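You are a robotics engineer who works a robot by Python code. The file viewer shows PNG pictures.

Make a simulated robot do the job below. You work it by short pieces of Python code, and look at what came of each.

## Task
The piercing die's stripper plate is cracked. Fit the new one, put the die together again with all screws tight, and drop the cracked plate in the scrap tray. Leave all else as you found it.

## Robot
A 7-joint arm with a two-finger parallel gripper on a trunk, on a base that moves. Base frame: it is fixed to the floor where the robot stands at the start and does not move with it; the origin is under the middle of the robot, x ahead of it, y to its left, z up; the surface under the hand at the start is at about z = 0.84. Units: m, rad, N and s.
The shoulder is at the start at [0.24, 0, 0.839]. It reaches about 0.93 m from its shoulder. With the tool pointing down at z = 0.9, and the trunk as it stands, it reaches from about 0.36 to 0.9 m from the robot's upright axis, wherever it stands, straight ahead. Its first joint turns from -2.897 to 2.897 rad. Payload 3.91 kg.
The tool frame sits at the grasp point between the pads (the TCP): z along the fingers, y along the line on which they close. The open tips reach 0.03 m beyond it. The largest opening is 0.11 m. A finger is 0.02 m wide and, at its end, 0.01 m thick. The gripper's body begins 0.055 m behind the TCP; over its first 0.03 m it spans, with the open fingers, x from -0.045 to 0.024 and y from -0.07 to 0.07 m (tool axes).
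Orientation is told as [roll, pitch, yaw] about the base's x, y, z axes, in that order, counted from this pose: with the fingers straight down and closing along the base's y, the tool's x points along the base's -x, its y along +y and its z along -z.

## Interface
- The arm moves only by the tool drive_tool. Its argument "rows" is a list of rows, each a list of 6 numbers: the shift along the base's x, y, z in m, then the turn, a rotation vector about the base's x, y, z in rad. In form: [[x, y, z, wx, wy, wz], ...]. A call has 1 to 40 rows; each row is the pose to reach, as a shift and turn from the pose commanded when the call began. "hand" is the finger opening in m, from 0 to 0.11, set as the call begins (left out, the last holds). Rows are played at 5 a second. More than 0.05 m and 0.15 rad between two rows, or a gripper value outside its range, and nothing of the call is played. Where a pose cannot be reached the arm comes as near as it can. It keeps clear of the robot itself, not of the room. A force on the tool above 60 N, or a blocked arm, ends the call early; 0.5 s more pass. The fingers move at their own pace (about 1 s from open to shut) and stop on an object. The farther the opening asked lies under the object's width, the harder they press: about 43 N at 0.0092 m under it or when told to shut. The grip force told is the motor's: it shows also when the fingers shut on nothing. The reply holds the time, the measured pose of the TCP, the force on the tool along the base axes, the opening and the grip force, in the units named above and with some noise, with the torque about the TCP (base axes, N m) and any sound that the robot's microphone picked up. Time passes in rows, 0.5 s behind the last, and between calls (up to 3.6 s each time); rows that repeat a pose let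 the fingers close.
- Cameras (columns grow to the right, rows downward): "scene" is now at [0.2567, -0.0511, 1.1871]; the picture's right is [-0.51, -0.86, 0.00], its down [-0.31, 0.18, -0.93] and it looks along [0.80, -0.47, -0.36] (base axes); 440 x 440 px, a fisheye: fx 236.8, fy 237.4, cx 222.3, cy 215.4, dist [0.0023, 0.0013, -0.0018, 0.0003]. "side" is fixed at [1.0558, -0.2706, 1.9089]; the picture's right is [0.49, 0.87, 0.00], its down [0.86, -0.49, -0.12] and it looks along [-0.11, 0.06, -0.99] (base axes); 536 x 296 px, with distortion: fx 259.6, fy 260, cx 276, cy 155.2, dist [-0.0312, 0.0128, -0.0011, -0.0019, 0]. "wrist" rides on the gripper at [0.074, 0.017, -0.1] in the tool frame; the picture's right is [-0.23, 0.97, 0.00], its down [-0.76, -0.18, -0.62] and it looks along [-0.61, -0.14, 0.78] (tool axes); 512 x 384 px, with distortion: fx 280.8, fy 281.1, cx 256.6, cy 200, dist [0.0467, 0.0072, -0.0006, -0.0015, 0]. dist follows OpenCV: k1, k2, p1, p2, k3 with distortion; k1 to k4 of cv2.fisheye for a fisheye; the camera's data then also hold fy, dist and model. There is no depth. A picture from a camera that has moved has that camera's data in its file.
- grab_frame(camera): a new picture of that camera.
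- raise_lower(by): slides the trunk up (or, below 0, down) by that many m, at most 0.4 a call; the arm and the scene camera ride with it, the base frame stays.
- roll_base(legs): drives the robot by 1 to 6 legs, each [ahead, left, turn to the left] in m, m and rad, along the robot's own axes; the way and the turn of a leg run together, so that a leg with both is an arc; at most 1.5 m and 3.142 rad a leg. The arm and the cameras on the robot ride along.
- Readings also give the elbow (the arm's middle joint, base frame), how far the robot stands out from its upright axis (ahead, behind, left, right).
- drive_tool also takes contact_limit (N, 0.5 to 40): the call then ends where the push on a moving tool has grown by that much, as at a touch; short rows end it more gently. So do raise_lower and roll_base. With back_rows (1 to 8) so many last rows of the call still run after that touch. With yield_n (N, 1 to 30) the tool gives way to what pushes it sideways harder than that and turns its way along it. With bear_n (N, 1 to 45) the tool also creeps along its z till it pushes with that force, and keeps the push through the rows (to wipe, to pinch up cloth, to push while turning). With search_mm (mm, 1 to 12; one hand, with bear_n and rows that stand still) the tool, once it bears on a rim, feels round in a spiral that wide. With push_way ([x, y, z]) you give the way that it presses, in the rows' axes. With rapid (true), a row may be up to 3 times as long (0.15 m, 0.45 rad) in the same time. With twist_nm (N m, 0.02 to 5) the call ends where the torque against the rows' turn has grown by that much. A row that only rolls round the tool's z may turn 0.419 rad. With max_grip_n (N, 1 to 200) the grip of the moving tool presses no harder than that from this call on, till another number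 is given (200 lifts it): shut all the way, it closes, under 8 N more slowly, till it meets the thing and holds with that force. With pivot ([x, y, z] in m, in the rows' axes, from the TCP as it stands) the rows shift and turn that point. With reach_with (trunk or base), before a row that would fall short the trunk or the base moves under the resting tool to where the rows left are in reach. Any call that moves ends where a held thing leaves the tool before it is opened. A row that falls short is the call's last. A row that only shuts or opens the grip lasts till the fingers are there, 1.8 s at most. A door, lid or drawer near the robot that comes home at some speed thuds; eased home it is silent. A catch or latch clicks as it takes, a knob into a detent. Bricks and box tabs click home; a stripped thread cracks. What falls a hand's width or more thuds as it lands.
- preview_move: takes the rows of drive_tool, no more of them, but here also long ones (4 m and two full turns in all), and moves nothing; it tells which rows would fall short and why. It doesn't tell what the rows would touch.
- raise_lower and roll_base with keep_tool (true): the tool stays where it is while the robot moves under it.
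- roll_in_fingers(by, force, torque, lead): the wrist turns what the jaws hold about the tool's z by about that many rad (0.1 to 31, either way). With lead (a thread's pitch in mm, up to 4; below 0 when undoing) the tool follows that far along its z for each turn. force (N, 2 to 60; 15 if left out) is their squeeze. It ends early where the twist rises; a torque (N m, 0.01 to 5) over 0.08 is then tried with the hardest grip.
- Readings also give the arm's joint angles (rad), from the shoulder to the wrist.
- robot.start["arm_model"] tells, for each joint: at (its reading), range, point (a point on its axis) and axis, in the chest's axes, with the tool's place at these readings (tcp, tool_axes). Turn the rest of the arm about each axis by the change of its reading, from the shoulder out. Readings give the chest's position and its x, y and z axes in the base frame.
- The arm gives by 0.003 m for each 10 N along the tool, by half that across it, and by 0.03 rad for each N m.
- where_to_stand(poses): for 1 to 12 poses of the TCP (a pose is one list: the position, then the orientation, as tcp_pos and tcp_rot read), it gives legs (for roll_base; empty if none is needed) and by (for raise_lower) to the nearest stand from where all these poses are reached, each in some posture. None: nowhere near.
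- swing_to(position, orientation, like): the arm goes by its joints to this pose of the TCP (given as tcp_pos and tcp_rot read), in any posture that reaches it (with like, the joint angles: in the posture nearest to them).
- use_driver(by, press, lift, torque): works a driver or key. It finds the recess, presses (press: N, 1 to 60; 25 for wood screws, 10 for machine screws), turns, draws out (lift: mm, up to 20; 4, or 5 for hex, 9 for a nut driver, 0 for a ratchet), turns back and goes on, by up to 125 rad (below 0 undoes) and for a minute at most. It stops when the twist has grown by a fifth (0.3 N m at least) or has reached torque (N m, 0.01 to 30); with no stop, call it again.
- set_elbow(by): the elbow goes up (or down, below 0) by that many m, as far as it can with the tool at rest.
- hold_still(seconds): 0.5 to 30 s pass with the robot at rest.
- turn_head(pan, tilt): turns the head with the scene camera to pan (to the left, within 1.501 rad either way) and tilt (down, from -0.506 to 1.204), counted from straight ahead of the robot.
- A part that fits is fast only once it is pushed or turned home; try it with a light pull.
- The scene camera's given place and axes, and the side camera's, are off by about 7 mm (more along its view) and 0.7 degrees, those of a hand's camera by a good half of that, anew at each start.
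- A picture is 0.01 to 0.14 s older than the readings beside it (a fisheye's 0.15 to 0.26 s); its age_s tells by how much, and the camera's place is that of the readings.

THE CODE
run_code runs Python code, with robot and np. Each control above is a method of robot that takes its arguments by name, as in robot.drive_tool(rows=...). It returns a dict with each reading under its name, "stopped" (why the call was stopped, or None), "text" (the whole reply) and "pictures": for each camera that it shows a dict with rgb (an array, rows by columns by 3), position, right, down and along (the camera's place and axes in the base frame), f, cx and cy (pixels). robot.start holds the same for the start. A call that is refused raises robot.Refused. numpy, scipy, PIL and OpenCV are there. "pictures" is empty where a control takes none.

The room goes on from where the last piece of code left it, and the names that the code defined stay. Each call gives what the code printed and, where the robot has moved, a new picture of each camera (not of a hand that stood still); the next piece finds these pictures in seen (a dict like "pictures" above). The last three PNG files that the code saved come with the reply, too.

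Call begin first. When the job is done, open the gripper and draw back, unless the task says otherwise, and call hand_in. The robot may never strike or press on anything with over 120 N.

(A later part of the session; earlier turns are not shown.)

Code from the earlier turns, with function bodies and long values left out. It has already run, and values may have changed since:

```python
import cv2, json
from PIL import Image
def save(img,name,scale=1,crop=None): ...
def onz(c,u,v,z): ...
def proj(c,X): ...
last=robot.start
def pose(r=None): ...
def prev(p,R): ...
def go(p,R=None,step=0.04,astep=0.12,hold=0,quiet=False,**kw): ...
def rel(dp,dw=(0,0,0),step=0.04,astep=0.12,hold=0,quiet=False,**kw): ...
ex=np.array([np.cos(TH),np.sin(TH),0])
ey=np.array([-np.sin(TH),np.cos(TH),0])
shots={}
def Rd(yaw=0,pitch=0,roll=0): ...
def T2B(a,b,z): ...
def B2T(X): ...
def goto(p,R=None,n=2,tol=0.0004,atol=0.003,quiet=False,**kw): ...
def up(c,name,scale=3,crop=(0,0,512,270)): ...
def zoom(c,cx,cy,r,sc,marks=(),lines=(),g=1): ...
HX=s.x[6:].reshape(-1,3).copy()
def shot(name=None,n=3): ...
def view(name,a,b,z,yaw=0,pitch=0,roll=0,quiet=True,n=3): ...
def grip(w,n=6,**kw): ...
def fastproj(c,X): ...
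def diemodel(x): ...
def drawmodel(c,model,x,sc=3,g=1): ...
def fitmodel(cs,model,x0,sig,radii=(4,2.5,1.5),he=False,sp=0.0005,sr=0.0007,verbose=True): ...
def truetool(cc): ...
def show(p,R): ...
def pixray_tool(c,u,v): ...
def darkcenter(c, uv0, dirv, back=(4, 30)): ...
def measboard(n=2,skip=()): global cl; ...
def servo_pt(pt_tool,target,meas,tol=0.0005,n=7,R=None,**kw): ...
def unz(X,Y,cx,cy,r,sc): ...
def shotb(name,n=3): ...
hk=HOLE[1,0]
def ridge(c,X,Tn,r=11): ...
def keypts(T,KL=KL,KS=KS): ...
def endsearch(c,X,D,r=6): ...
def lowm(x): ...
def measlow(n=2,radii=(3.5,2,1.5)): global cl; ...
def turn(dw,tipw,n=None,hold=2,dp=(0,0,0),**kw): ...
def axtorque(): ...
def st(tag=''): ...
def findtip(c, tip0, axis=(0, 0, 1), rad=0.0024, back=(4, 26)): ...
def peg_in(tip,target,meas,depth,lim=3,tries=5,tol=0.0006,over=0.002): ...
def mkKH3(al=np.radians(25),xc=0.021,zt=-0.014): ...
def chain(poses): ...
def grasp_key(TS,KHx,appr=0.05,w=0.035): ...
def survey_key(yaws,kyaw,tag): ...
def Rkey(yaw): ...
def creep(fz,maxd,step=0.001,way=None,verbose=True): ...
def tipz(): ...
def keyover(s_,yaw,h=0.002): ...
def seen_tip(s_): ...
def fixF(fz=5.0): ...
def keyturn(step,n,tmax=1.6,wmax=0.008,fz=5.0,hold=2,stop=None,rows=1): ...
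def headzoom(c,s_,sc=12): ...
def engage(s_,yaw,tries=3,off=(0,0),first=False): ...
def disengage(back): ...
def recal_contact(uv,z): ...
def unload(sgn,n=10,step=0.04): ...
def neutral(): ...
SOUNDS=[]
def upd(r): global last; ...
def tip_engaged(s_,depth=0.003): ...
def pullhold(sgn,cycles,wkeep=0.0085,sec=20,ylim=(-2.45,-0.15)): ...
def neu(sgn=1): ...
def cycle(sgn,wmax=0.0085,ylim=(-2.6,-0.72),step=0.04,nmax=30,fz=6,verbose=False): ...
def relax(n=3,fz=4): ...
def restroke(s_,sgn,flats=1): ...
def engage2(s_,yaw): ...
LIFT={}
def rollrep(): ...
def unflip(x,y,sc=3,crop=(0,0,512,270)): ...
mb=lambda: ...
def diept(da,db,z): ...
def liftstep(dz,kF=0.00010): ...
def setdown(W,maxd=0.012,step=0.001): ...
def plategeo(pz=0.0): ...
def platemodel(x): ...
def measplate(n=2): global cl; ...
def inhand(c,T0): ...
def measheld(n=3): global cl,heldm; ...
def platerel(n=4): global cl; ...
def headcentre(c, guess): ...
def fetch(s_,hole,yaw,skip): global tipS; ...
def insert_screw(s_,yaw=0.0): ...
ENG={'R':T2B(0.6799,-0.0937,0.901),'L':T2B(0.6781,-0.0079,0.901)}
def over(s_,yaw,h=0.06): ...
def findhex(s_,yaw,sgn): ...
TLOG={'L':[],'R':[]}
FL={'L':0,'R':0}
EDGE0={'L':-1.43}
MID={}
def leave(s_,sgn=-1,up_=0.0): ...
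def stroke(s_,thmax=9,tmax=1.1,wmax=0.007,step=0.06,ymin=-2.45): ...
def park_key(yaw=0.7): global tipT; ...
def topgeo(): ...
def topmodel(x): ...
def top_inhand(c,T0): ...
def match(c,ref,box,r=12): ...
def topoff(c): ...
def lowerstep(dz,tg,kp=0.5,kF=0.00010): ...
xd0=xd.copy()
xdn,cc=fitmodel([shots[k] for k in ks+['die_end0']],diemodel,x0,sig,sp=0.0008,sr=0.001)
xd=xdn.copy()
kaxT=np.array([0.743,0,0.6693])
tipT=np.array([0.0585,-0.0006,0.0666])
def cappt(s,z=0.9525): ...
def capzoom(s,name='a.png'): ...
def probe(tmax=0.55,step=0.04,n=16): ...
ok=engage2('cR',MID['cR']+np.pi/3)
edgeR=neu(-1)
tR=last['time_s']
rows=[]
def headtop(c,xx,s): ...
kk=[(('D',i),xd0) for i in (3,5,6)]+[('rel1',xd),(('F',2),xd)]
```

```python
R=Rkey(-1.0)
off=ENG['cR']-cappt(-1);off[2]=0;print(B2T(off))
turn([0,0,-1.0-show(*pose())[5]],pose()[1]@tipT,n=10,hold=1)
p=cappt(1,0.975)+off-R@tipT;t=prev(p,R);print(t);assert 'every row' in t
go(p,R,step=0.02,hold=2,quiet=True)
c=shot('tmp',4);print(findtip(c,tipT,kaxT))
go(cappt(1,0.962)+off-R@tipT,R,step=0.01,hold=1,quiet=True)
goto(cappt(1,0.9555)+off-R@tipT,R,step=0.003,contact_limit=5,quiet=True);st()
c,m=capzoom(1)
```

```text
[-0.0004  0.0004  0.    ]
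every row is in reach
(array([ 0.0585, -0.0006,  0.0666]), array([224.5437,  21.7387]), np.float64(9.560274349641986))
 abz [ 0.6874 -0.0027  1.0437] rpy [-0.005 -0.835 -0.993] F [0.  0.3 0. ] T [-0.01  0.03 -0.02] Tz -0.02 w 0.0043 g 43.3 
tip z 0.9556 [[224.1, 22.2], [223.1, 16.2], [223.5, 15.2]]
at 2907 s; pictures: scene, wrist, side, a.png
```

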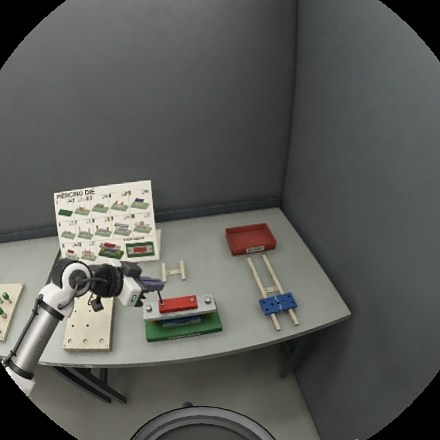

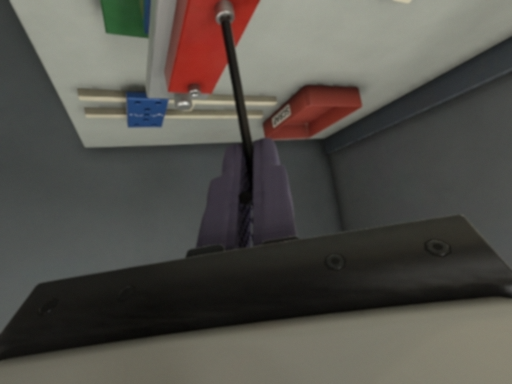

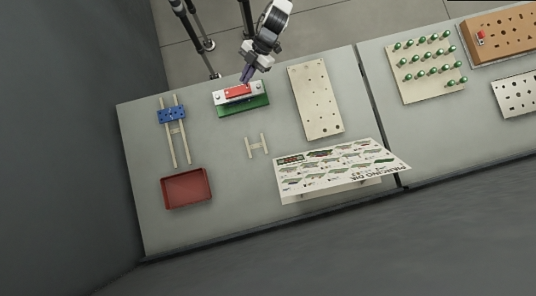

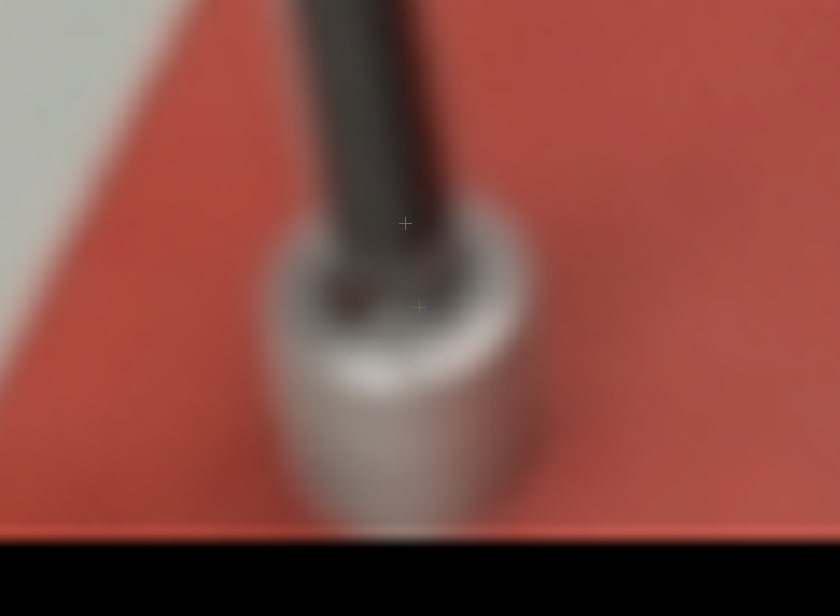

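```python
hp=onz(c,223.1+(420-398)/14-0.9,16.2+(308-290)/14,0.9525);print(B2T(hp))
ENG['cL']=hp.copy();LIFT['cL']=0.0485
ok=engage2('cL',-1.0);print(ok)
if not ok:
    for i in range(24):
        if tipz()<0.9505 or abs(axtorque())>0.15: break
        p,R=pose();e=ENG['cL']-(p+R@tipT);e[2]=0;d=fixF(7)+np.clip(e*0.25,-0.0004,0.0004)
        turn([0,0,-0.05],R@tipT,n=1,hold=2,dp=d);print('  yaw %.3f tipz %.4f'%(show(*pose())[5],tipz()),'off',np.round(B2T(-e)[:2]*1000,1),'F',np.round(B2T(last['mean force']),1),'Tz %.2f'%axtorque())
if tipz()<0.951: oL=probe(n=12)
c,m=capzoom(1)
```

```text
[ 0.6927 -0.0125  0.9525]
['the tool went since the first touch: [0.0005, -0.0002, -0.0001]']
searched abz [ 0.6875 -0.0029  1.0368] rpy [ 0.004 -0.833 -1.017] F [-0.6  1.5  6.5] T [0.24 0.14 0.02] Tz 0.02 w 0.0043 g 43.5 
   tipz 0.9487
True
[ -1.037  -1.035  -0.027   4.3   948.684] [-2.   3.1  6.1]
[ -1.078  -1.077   0.026   4.3   949.705] [-1.4  4.1  5.6]
[ -1.12   -1.119  -0.009   4.3   949.753] [-1.2  2.5  4.6]
[ -1.153  -1.151   0.035   4.3   949.721] [-1.9  1.3  7.8]
[ -1.192  -1.19    0.035   4.3   949.711] [-1.9  1.8  8. ]
[ -1.237  -1.233   0.089   4.3   949.231] [-1.9  0.7  8.1]
[ -1.272  -1.27    0.037   4.3   949.218] [-0.1  1.6  4.9]
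[ -1.315  -1.309   0.131   4.3   948.597] [-1.4  1.6  7.7]
[ -1.349  -1.344   0.093   4.3   949.248] [-2.5  2.2  5.4]
[ -1.391  -1.388   0.065   4.3   949.28 ] [-2.5  2.3  7.1]
[ -1.437  -1.43    0.157   4.3   949.174] [-1.8  2.2  7.8]
[ -1.475  -1.469   0.115   4.3   949.175] [-1.5  1.9  5.3]
tip z 0.9492 [[225.2, 21.5], [226.4, 27.9], [223.4, 28.3]]
at 2937 s; pictures: scene, wrist, side, a.png
```

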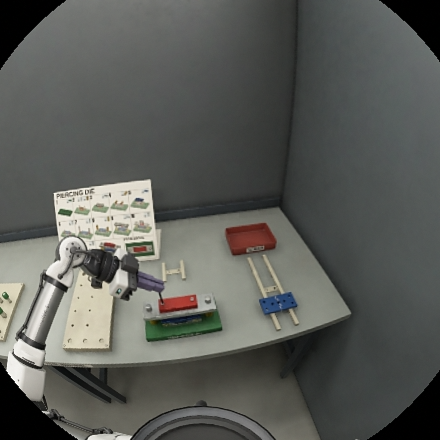

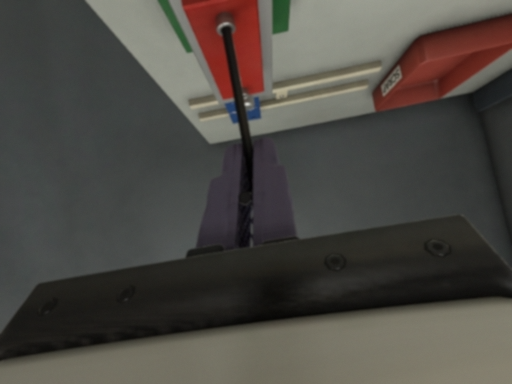

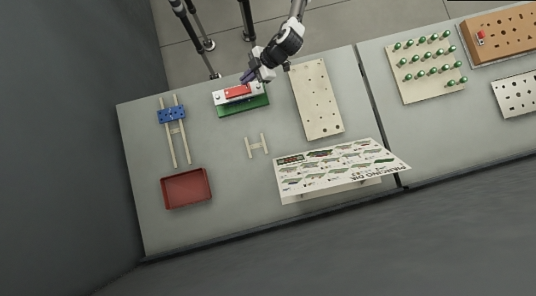

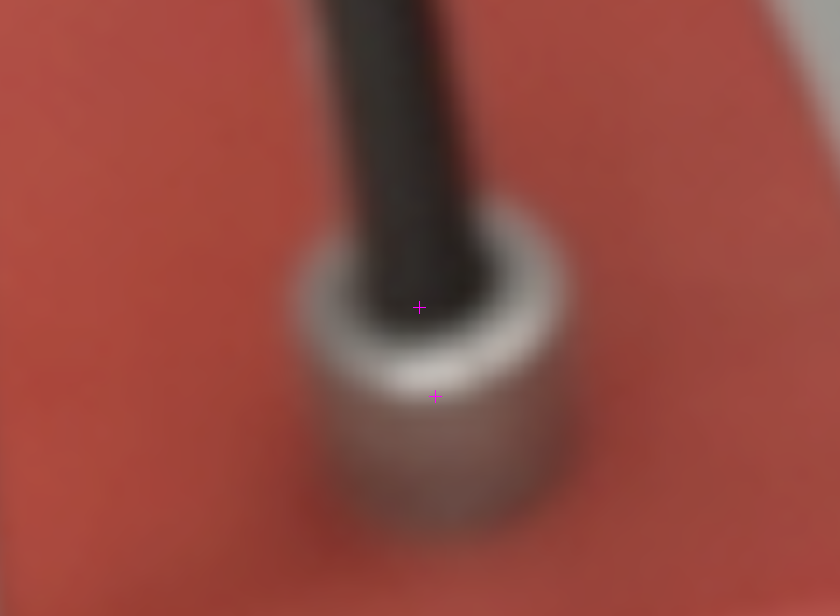

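```python
EDGE0['cL']=-0.87;FL['cL']=0;TLOG['cL']=[]
stroke('cL',thmax=3.35,tmax=0.9,wmax=0.0062,ymin=-2.4)
leave('cL',-1)
ok=engage2('cL',MID['cL']+np.pi/3);print(ok)
if ok:
    FL['cL']+=1
    stroke('cL',thmax=3.35,tmax=0.95,wmax=0.0062,ymin=-2.4)
print(SOUNDS[-3:])
```

```text
[[0.65 0.71 0.78 0.83 0.89 0.95 1.01 1.07 1.12 1.17 1.23 1.3  1.35 1.41 1.47]
 [0.14 0.14 0.17 0.16 0.17 0.16 0.15 0.18 0.24 0.22 0.26 0.21 0.26 0.29 0.33]
 [4.3  4.3  4.3  4.3  4.3  4.3  4.3  4.3  4.3  4.8  4.8  4.8  4.8  4.8  4.8 ]]
end of stroke abz [ 0.7017 -0.0038  1.0361] rpy [-0.004 -0.844 -2.369] F [-1.8  1.5  8.1] T [-0.02  0.13  0.3 ] Tz 0.33 w 0.0048 g 43.5 
mid abz [ 0.7006 -0.0029  1.0354] rpy [-0.013 -0.847 -2.222] F [-1.8  0.5  5.4] T [-0.02  0.2  -0.02] Tz -0.00 w 0.0042 g 42.6 
   socket by readings [ 0.6927 -0.0108  0.9475] mid -2.216
out abz [ 0.7015 -0.0032  1.0416] rpy [ 0.004 -0.837 -2.232] F [ 0.2 -0.1 -0.2] T [-0.    0.02  0.04] Tz 0.04 w 0.0042 g 43.0 
['the tool went since the first touch: [0.0006, -0.0007, -0.0001]']
searched abz [ 0.6899 -0.0019  1.0369] rpy [ 0.001 -0.833 -1.189] F [-0.4  0.8  6.5] T [0.24 0.04 0.04] Tz 0.04 w 0.0042 g 42.9 
   tipz 0.9488
True
[[1.4  1.46 1.51 1.57 1.62 1.68 1.74 1.79 1.86 1.93 1.98 2.04 2.09 2.15 2.21 2.27 2.33 2.38 2.45 2.51]
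 [0.04 0.04 0.27 0.27 0.31 0.34 0.33 0.38 0.37 0.39 0.4  0.42 0.44 0.48 0.5  0.52 0.49 0.52 0.52 0.49]
 [4.2  4.2  4.2  4.4  4.4  4.4  4.4  4.4  4.4  4.4  4.4  4.4  4.4  4.4  4.4  4.4  4.4  4.4  4.4  4.4 ]]
end of stroke abz [ 0.701  -0.0035  1.0368] rpy [ 0.008 -0.841 -2.356] F [-0.4  0.9  5.5] T [-0.02  0.01  0.48] Tz 0.49 w 0.0044 g 42.8 
[]
at 2990 s; pictures: scene, wrist, side
```

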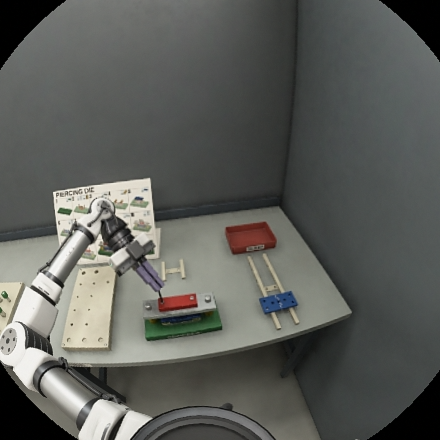

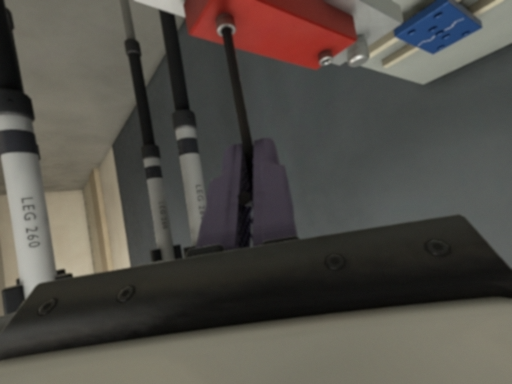

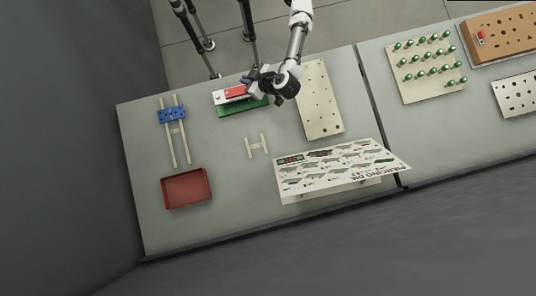

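```python
leave('cL',-1)
ok=engage2('cL',MID['cL']+np.pi/3);print(ok)
if ok:
    FL['cL']+=1
    stroke('cL',thmax=3.35,tmax=1.05,wmax=0.0062,ymin=-2.4)
    edgeL=neu(-1);tL=last['time_s'];print(edgeL,tL)
    leave('cL',-1,up_=0.02)
print(SOUNDS[-3:])
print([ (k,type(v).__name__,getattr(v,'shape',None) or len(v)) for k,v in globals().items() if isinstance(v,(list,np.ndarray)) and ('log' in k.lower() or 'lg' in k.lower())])
```

```text
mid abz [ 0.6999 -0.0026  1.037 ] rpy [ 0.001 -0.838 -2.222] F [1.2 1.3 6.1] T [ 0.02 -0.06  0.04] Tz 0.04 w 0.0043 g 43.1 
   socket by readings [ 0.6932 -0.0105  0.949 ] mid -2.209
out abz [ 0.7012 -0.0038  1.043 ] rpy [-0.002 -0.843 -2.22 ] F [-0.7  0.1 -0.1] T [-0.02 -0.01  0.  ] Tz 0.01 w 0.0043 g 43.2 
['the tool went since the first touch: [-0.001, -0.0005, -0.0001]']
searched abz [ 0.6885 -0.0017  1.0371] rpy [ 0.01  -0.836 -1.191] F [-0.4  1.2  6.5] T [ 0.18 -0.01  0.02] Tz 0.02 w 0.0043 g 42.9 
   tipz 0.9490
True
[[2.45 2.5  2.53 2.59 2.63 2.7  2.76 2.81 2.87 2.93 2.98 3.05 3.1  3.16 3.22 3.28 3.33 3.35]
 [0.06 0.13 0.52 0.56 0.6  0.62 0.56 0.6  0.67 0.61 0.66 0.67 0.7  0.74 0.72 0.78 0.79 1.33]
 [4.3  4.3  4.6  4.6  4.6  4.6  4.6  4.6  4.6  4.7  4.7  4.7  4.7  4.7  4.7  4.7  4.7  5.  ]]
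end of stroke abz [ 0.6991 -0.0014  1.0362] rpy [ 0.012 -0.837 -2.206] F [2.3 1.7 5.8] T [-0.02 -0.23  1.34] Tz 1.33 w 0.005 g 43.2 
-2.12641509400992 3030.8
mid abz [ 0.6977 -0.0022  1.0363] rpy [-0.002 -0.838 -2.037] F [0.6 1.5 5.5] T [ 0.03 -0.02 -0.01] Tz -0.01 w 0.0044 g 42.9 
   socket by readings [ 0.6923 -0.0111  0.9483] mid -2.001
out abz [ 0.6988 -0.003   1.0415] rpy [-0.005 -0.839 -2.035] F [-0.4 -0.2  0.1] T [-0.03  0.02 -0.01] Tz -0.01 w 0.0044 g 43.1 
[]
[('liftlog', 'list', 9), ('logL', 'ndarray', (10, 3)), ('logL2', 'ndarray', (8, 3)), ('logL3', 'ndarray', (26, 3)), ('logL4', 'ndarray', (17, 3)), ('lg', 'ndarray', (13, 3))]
at 3036 s; pictures: scene, wrist, side
```

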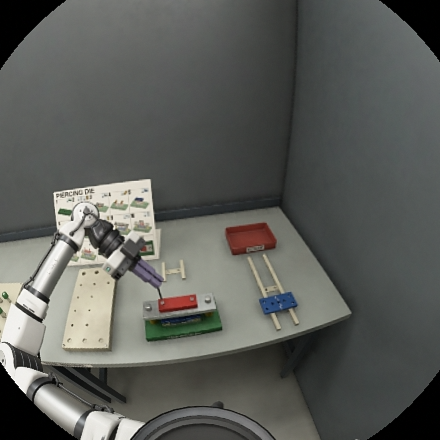

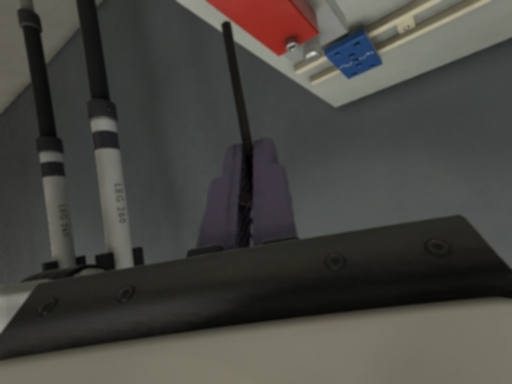

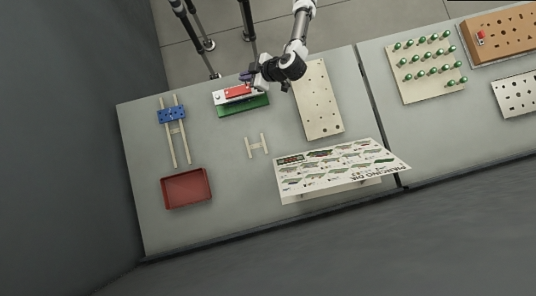

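```python
for n_ in ('logL','logL2','logL3','logL4','lg'):
    A=globals()[n_].copy();A[:,2]*=1000;print(n_,np.round(A,2).tolist())
```

```text
logL [[-0.69, -0.04, 4.1], [-0.65, -0.06, 4.1], [-0.61, -0.33, 4.1], [-0.58, -0.73, 4.2], [-0.55, -0.89, 4.2], [-0.51, -0.95, 4.2], [-0.47, -0.85, 4.4], [-0.43, -1.15, 4.5], [-0.39, -1.09, 4.5], [-0.35, -0.74, 4.4]]
logL2 [[-0.3, -0.79, 4.3], [-0.27, -0.81, 4.3], [-0.23, -0.86, 4.2], [-0.19, -0.88, 4.2], [-0.15, -0.76, 4.1], [-0.1, -0.65, 4.1], [-0.06, -0.66, 4.1], [-0.02, -0.66, 4.1]]
logL3 [[-2.19, -0.05, 4.1], [-2.11, -0.25, 4.1], [-2.04, -0.82, 4.3], [-1.97, -0.9, 4.3], [-1.88, -0.75, 4.3], [-1.8, -0.74, 4.3], [-1.72, -0.79, 4.3], [-1.64, -0.68, 4.3], [-1.56, -0.63, 4.3], [-1.49, -0.69, 4.3], [-1.4, -0.63, 4.3], [-1.32, -0.53, 4.3], [-1.24, -0.56, 4.3], [-1.16, -0.58, 4.3], [-1.08, -0.44, 4.3], [-0.99, -0.43, 4.2], [-0.92, -0.42, 4.2], [-0.84, -0.37, 4.2], [-0.76, -0.31, 4.2], [-0.67, -0.35, 4.2], [-0.59, -0.32, 4.2], [-0.51, -0.28, 4.2], [-0.43, -0.19, 4.2], [-0.35, -0.18, 4.2], [-0.27, -0.13, 4.2], [-0.19, -0.22, 4.2]]
logL4 [[-2.3, -0.15, 4.3], [-2.18, -0.15, 4.3], [-2.06, -0.03, 4.3], [-1.94, -0.07, 4.3], [-1.82, -0.0, 4.2], [-1.69, -0.03, 4.2], [-1.58, -0.03, 4.1], [-1.45, -0.03, 4.1], [-1.33, -0.04, 4.1], [-1.21, -0.02, 4.1], [-1.09, -0.03, 4.1], [-0.97, 0.0, 4.1], [-0.85, 0.01, 4.1], [-0.73, -0.04, 4.1], [-0.61, -0.03, 4.1], [-0.49, -0.0, 4.1], [-0.37, -0.05, 4.1]]
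lg [[-1.25, 0.01, 4.4], [-1.3, 0.02, 4.4], [-1.35, 0.03, 4.4], [-1.38, -0.01, 4.4], [-1.42, 0.02, 4.4], [-1.46, 0.06, 4.4], [-1.5, 0.46, 4.4], [-1.52, 0.82, 4.5], [-1.55, 1.28, 4.6], [-1.6, 1.27, 5.8], [-1.63, 1.34, 6.1], [-1.67, 1.42, 6.3], [-1.72, 1.45, 7.3]]
at 3036 s; pictures: none, as the robot has not moved
```

```python
def tostop(s_,tmax=1.0,step=0.03,n=14):
    out=[]
    for i in range(n):
        turn([0,0,-step],pose()[1]@tipT,n=1,hold=2,dp=fixF(6))
        out.append((neu(-1),axtorque(),last['width']*1000))
        if last['stopped']: print(last['stopped']);break
        if axtorque()>tmax or last['width']>0.0058: break
    print(np.round(np.array(out).T,2),'t',last['time_s']);return out
R=Rkey(MID['cR']);tg=ENG['cR'].copy();tg[2]=0.972
go(tg-R@tipT,R,step=0.02,hold=1,quiet=True)
tg[2]=0.959;go(tg-R@tipT,R,step=0.006,hold=1,quiet=True,contact_limit=5)
ok=engage2('cR',MID['cR']);print(ok,'edge before',edgeR)
if ok: o=tostop('cR');edgeR2=neu(-1);tR2=last['time_s']
print(SOUNDS[-3:])
```

```text
['the tool went since the first touch: [0.0011, -0.0032, -0.0036]']
searched abz [ 0.6998 -0.0832  1.0366] rpy [-0.032 -0.838 -1.985] F [0.1 1.6 6.5] T [ 0.3   0.11 -0.02] Tz -0.01 w 0.0044 g 43.0 
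   tipz 0.9486
True edge before -2.112959485468137
[[-2.   -2.03 -2.07 -2.09 -2.11 -2.12 -2.12 -2.12]
 [ 0.02  0.03  0.02  0.1   0.23  0.59  0.94  1.25]
 [ 4.3   4.3   4.3   4.4   4.1   4.1   4.2   4.7 ]] t 3063.7
[]
at 3064 s; pictures: scene, wrist, side
```

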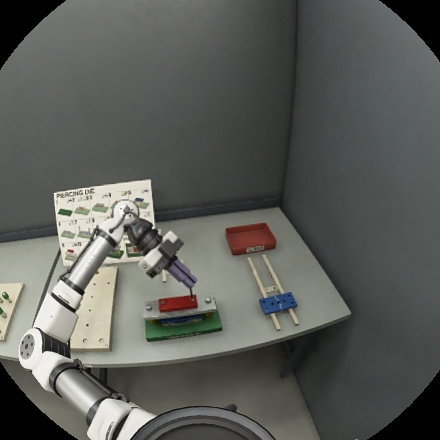

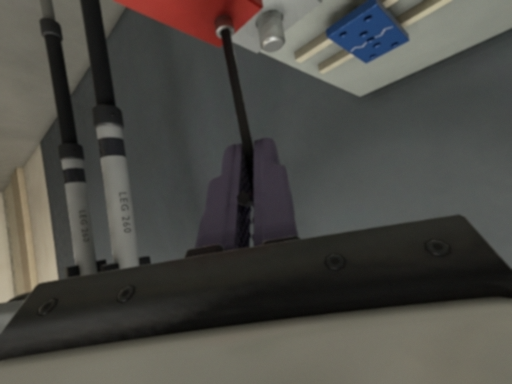

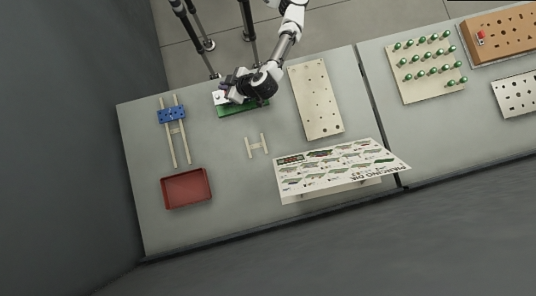

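```python
leave('cR',-1,up_=0.04)
turn([0,0,-1.0-show(*pose())[5]],pose()[1]@tipT,n=10,hold=1)
print(np.round([B2T(h) for h in HX],4))
R=Rkey(-1.0);go(T2B(0.78,0.12,1.0)-R@tipT,R,quiet=True)
for y in (-1.0,-1.2,-1.57):
    R_=Rkey(y);print(y,prev(T2B(hk[0],hk[1],0.853)-R_@tipT,R_))
R=Rkey(-1.2);go(T2B(hk[0],hk[1],0.96)-R@tipT,R,quiet=True)
go(T2B(*hk)+[0,0,0.025]-R@tipT,R,step=0.02,hold=3,quiet=True)
measboard(3,skip=());print(cl['nfit'],np.round(B2T(truetool(cl)[0]-pose()[0])*1000,1))
print(findtip(cl,tipT,kaxT));up(cl,'a.png',4,(100,0,360,200))
```

```text
mid abz [ 0.699  -0.0818  1.0358] rpy [-0.005 -0.842 -2.036] F [0.3 1.6 5.4] T [ 0.06 -0.    0.02] Tz 0.03 w 0.0044 g 43.2 
   socket by readings [ 0.6934 -0.091   0.9478] mid -1.995
out abz [ 0.6992 -0.083   1.0419] rpy [-0.011 -0.843 -2.035] F [ 0.1  0.1 -0.4] T [-0.03  0.02  0.03] Tz 0.03 w 0.0044 g 42.6 
[[0.6937 0.2492 0.865 ]
 [0.6937 0.3043 0.8653]
 [0.7499 0.2493 0.8651]
 [0.7498 0.3045 0.8651]
 [0.8061 0.2493 0.8649]
 [0.806  0.3047 0.8652]
 [0.8626 0.1941 0.8645]
 [0.8623 0.2494 0.8647]
 [0.8626 0.3048 0.8643]
 [0.9187 0.2494 0.8644]
 [0.9185 0.3047 0.8645]]
-1.0 every row is in reach
-1.2 every row is in reach
-1.57 every row is in reach
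1 [ 0.1  0.4 -0.3]
(array([ 0.0576, -0.0005,  0.0676]), array([225.4046,  23.3646]), np.float64(9.599544480443))
at 3076 s; pictures: scene, wrist, side, a.png
```

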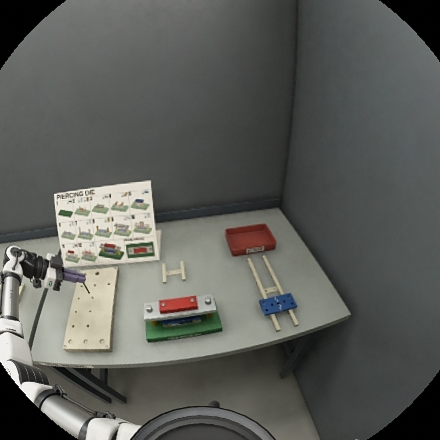

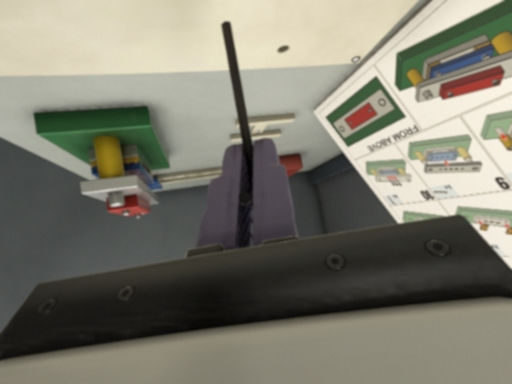

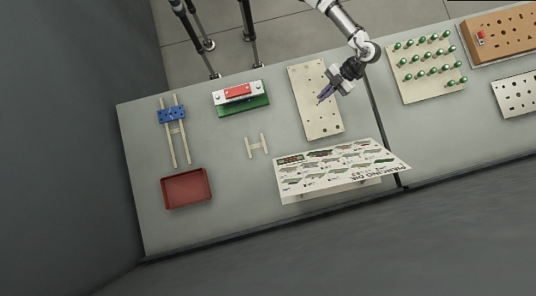

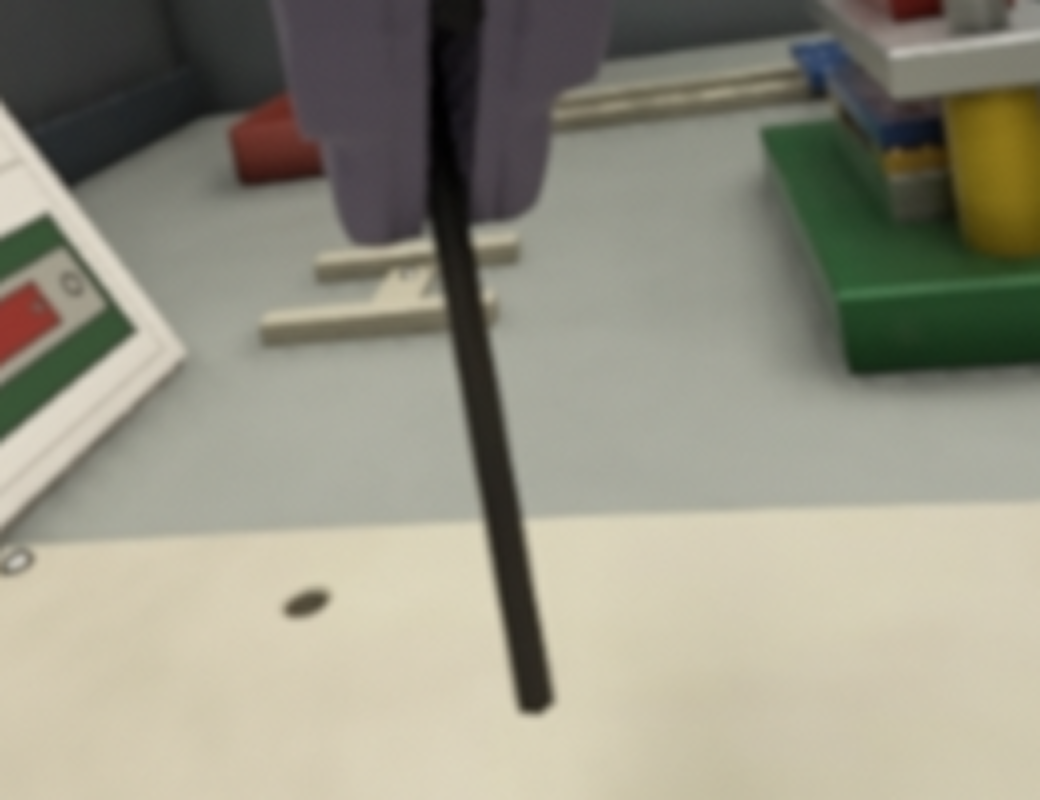

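```python
tipT=np.array([0.0577,-0.0005,0.0672])
R=Rkey(-1.2)
goto(T2B(*hk)+[0,0,0.004]-R@tipT,R,step=0.005,contact_limit=5,quiet=True);st()
def holezoom(name='a.png'):
    c=shot('tmp',4);p,R=pose();tp=p+R@tipT
    m=proj(c,[tp,[tp[0],tp[1],hk[2]],T2B(*hk)])
    print('tip z %.4f'%tp[2],np.round(m,1).tolist())
    im=zoom(c,m[1][0],m[1][1],(30,22),14,marks=m[:2],g=1)[::-1,::-1]
    Image.fromarray(im.copy()).save(name);return c,m
c,m=holezoom()
```

```text
abz [0.8009 0.2599 0.9569] rpy [ 0.001 -0.836 -1.198] F [-0.2  0.2 -0.4] T [-0.05 -0.    0.01] Tz 0.01 w 0.0044 g 43.1 
tip z 0.8690 [[225.2, 23.5], [223.8, 15.6], [226.7, 15.7]]
at 3079 s; pictures: scene, wrist, side, a.png
```

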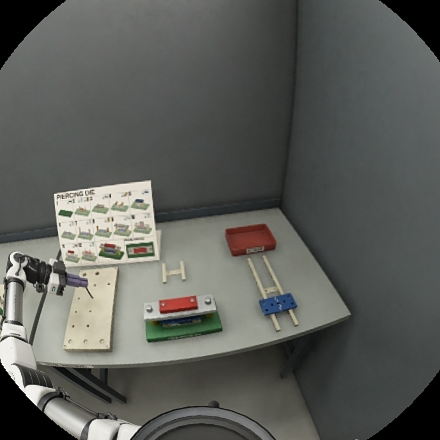

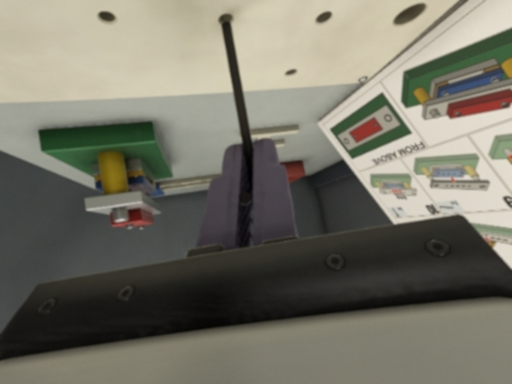

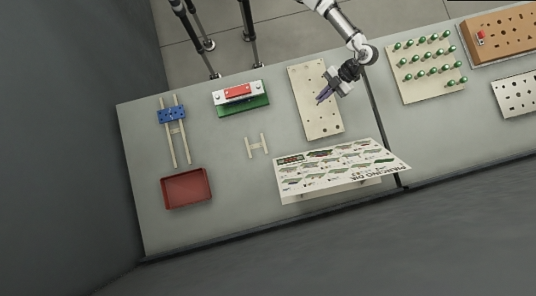

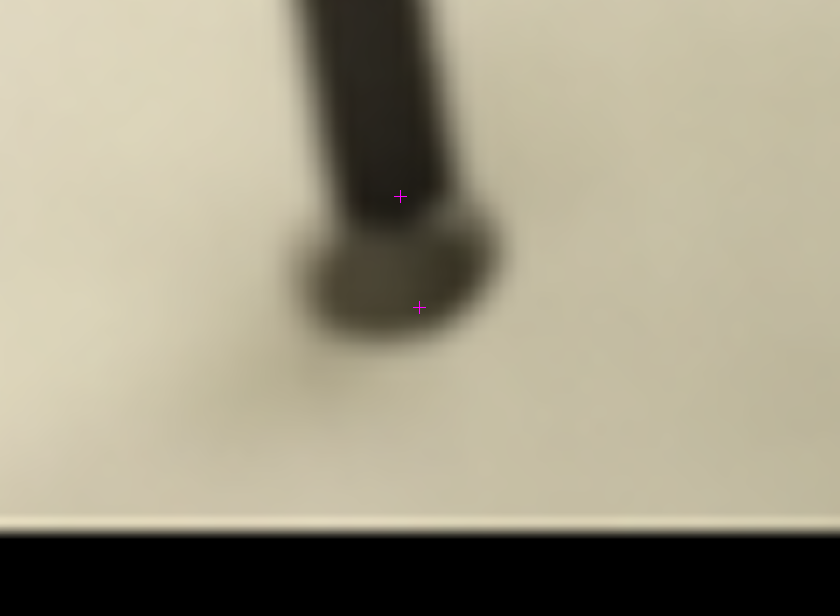

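```python
measboard(3,skip=(4,));print(cl['nfit']);p,R=truetool(cl);print('by board',B2T(T2B(*hk)-(p+R@tipT))*1000)
hp=onz(c,223.8+(414-398)/14,15.6+(305-265)/14,hk[2]);p,R=pose();print('by hole',B2T(hp-(p+R@tipT))*1000)
d=peg_in(tipT,T2B(*hk),lambda:measboard(2,skip=(4,)),0.011,lim=3.5)
st();c=shot('tmp',2);up(c,'a.png',4,(100,0,360,200))
```

```text
3
by board [ 0.7217 -1.0103 -3.533 ]
by hole [ 0.7962 -1.9914 -4.1741]
   point err mm [ 0.72 -1.01 -1.53]
   point err mm [-0.08  0.25 -0.42]
  try 0 depth 2.2 [-1.   0.4  0.2] False
t 3083.9 abz [0.8018 0.2617 0.941 ] rpy [ 0.003 -0.84  -1.2  ] F [ 0.  -0.1  0.1] T [-0.    0.01 -0.03] w 0.0044 g 42.9 stop stopped in row 10: the force on the tool changed by as much as was asked; the commanded pose now lies on the row's line, as far along as the tool got
  depth 11.7 True
 abz [0.8018 0.2617 0.941 ] rpy [ 0.003 -0.84  -1.2  ] F [ 0.  -0.1  0.1] T [-0.    0.01 -0.03] Tz -0.03 w 0.0044 g 42.9 stopped in row 10: the force on the tool changed by as much as was asked; the commanded pose now lies on the row's line, as far along as the tool got
at 3084 s; pictures: scene, wrist, side, a.png
```

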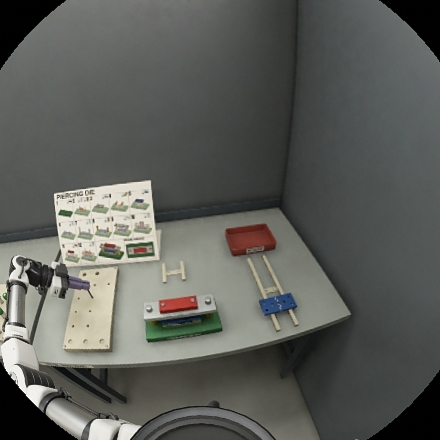

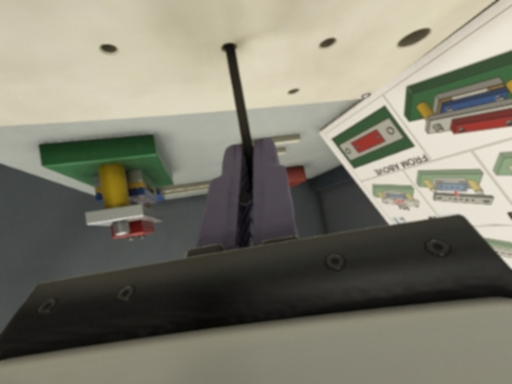

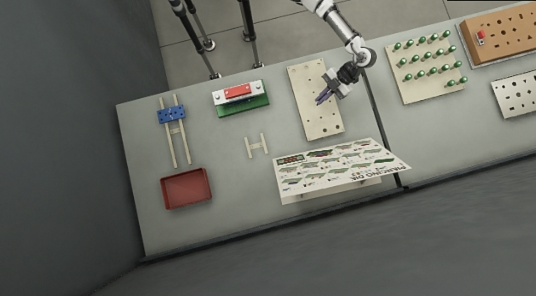

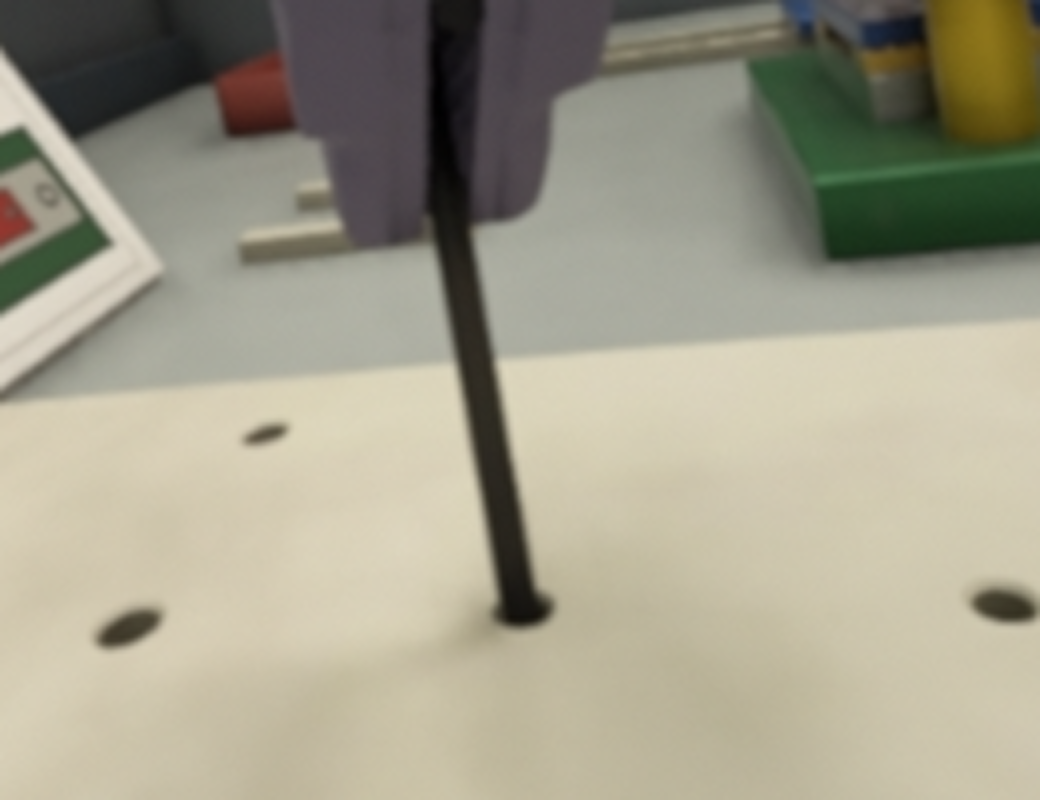

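```python
grip(0.010,5);grip(0.035,4)
rel(-pose()[1][:,2]*0.06,step=0.012,hold=1,contact_limit=5)
rel([0,0,0.05],quiet=True)
go(T2B(0.78,0.2,1.08),Rd(0),quiet=True,hand=0.11)
go(T2B(0.69,-0.046,1.06),Rd(0),quiet=True)
for i in range(9):
    print(i,np.round(show(*truetool(shots[('D',i)])),3))
```

```text
t 3085.5 abz [0.804  0.2605 0.9423] rpy [ 0.003 -0.84  -1.2  ] F [ 0.1 -0.8  0.1] T [-0.01 -0.01  0.02] w 0.0101 g 0.1 stop None
    mean force: [-0.32, 0.13, -0.08]
t 3087.1 abz [0.804  0.2605 0.9423] rpy [ 0.003 -0.84  -1.2  ] F [0.4 0.  0.8] T [-0.02  0.03  0.01] w 0.0352 g 0.1 stop None
    mean force: [-0.1, 0.14, 0.06]
t 3089.9 abz [0.7867 0.3015 0.9814] rpy [ 0.004 -0.839 -1.2  ] F [-0.3  0.8  0.5] T [-0.02 -0.   -0.02] w 0.0352 g 0.0 stop None
0 [ 0.692 -0.049  1.024  0.004 -0.002 -1.574]
1 [ 0.69  -0.01   1.028 -0.002 -0.146 -1.57 ]
2 [ 0.694 -0.047  1.018  0.003 -0.001 -2.399]
3 [ 0.701 -0.049  1.021  0.002 -0.    -3.101]
4 [ 0.693 -0.049  1.019  0.004  0.001 -0.798]
5 [ 0.69  -0.05   1.022 -0.001 -0.002 -0.004]
6 [ 0.663 -0.047  1.011  0.004 -0.197  0.004]
7 [ 0.692 -0.051  1.018  0.002  0.003  0.798]
8 [ 0.692 -0.047  1.019  0.     0.002  1.401]
at 3095 s; pictures: scene, wrist, side
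```

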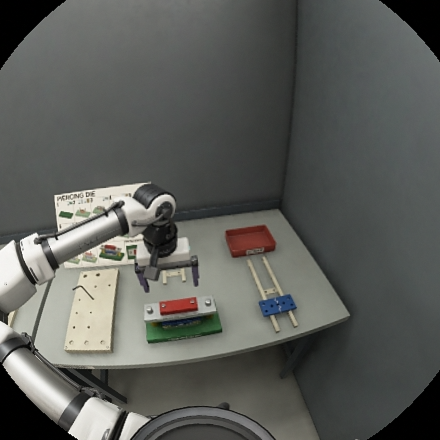

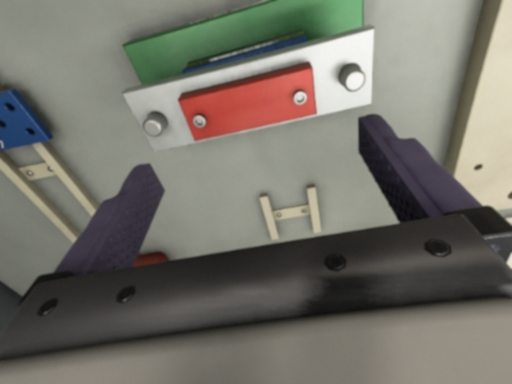

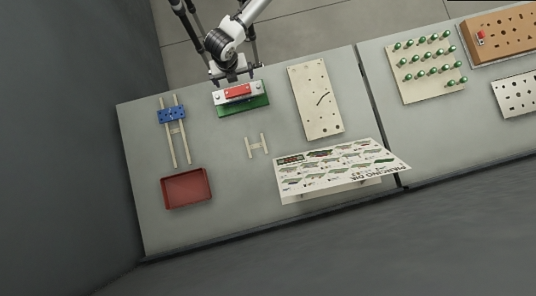

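```python
kn=[]
for i in (5,6,7,4,0,1):
    s_=show(*truetool(shots[('D',i)]))
    if view(('G',i),s_[0],s_[1]-0.001,s_[2],s_[5]+0.015,s_[4]) is not None: kn.append(i)
sig=np.zeros(18);sig[[0,1]]=0.002;sig[2]=0.02;sig[[5,8,10,13,17]]=0.002
xa,ca=fitmodel([shots[('D',i)] for i in kn],diemodel,xd0,sig,sp=0.0008,sr=0.001,verbose=False)
xb,cb=fitmodel([shots[('G',i)] for i in kn],diemodel,xd,sig,sp=0.0008,sr=0.001,verbose=False)
for x in (xa,xdn,xb): print(np.round(x[:3],4),'holder,cap,screw,pillar over base',np.round((x[[5,8,10,13]]-x[17])*1000,2),'screw-cap %.2f'%((x[10]-x[8])*1000))
```

```text
[ 0.6926 -0.0503  0.0017] holder,cap,screw,pillar over base [61.61 79.94 85.82 76.99] screw-cap 5.88
[ 0.6928 -0.0511  0.0166] holder,cap,screw,pillar over base [61.79 80.07 85.89 76.49] screw-cap 5.81
[ 0.6928 -0.0516  0.0026] holder,cap,screw,pillar over base [62.87 80.9  86.87 78.6 ] screw-cap 5.96
at 3106 s; pictures: scene, wrist, side
```

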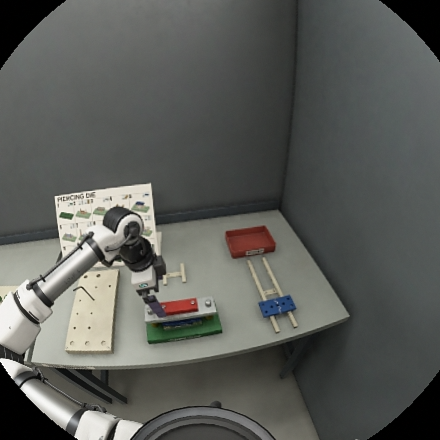

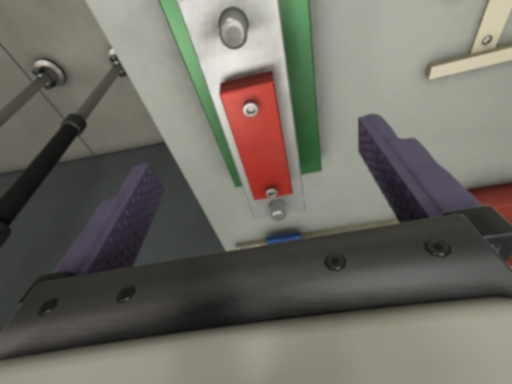

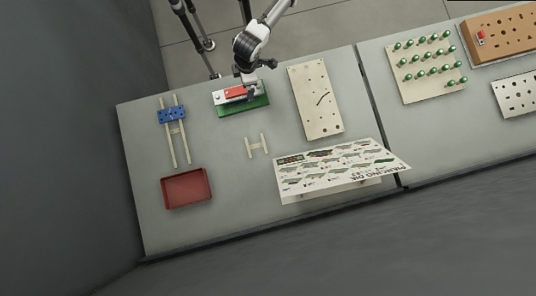

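```python
print(xa,xb)
ims=[]
for i in (6,7,4):
    ims.append(np.hstack([shots[('D',i)]['rgb'][:250,60:460][::-1,::-1],shots[('G',i)]['rgb'][:250,60:460][::-1,::-1]]))
save(np.vstack(ims).copy(),'a.png',1.9)
Image.fromarray(np.vstack([drawmodel(c,diemodel,xb,2.5) for c in (cb[0],cb[2])])).save('b.png')
```

```text
[ 0.6926 -0.0503  0.0017  0.0274  0.0995  0.9288  0.0174  0.0518  0.9471  0.0401  0.953   0.0048  0.0823  0.9442  0.0065  0.0541  0.1087  0.8672] [ 0.6928 -0.0516  0.0026  0.0274  0.0995  0.9285  0.0174  0.0518  0.9465  0.0401  0.9525  0.0048  0.0823  0.9442  0.0065  0.0541  0.1087  0.8656]
at 3106 s; pictures: a.png, b.png
```

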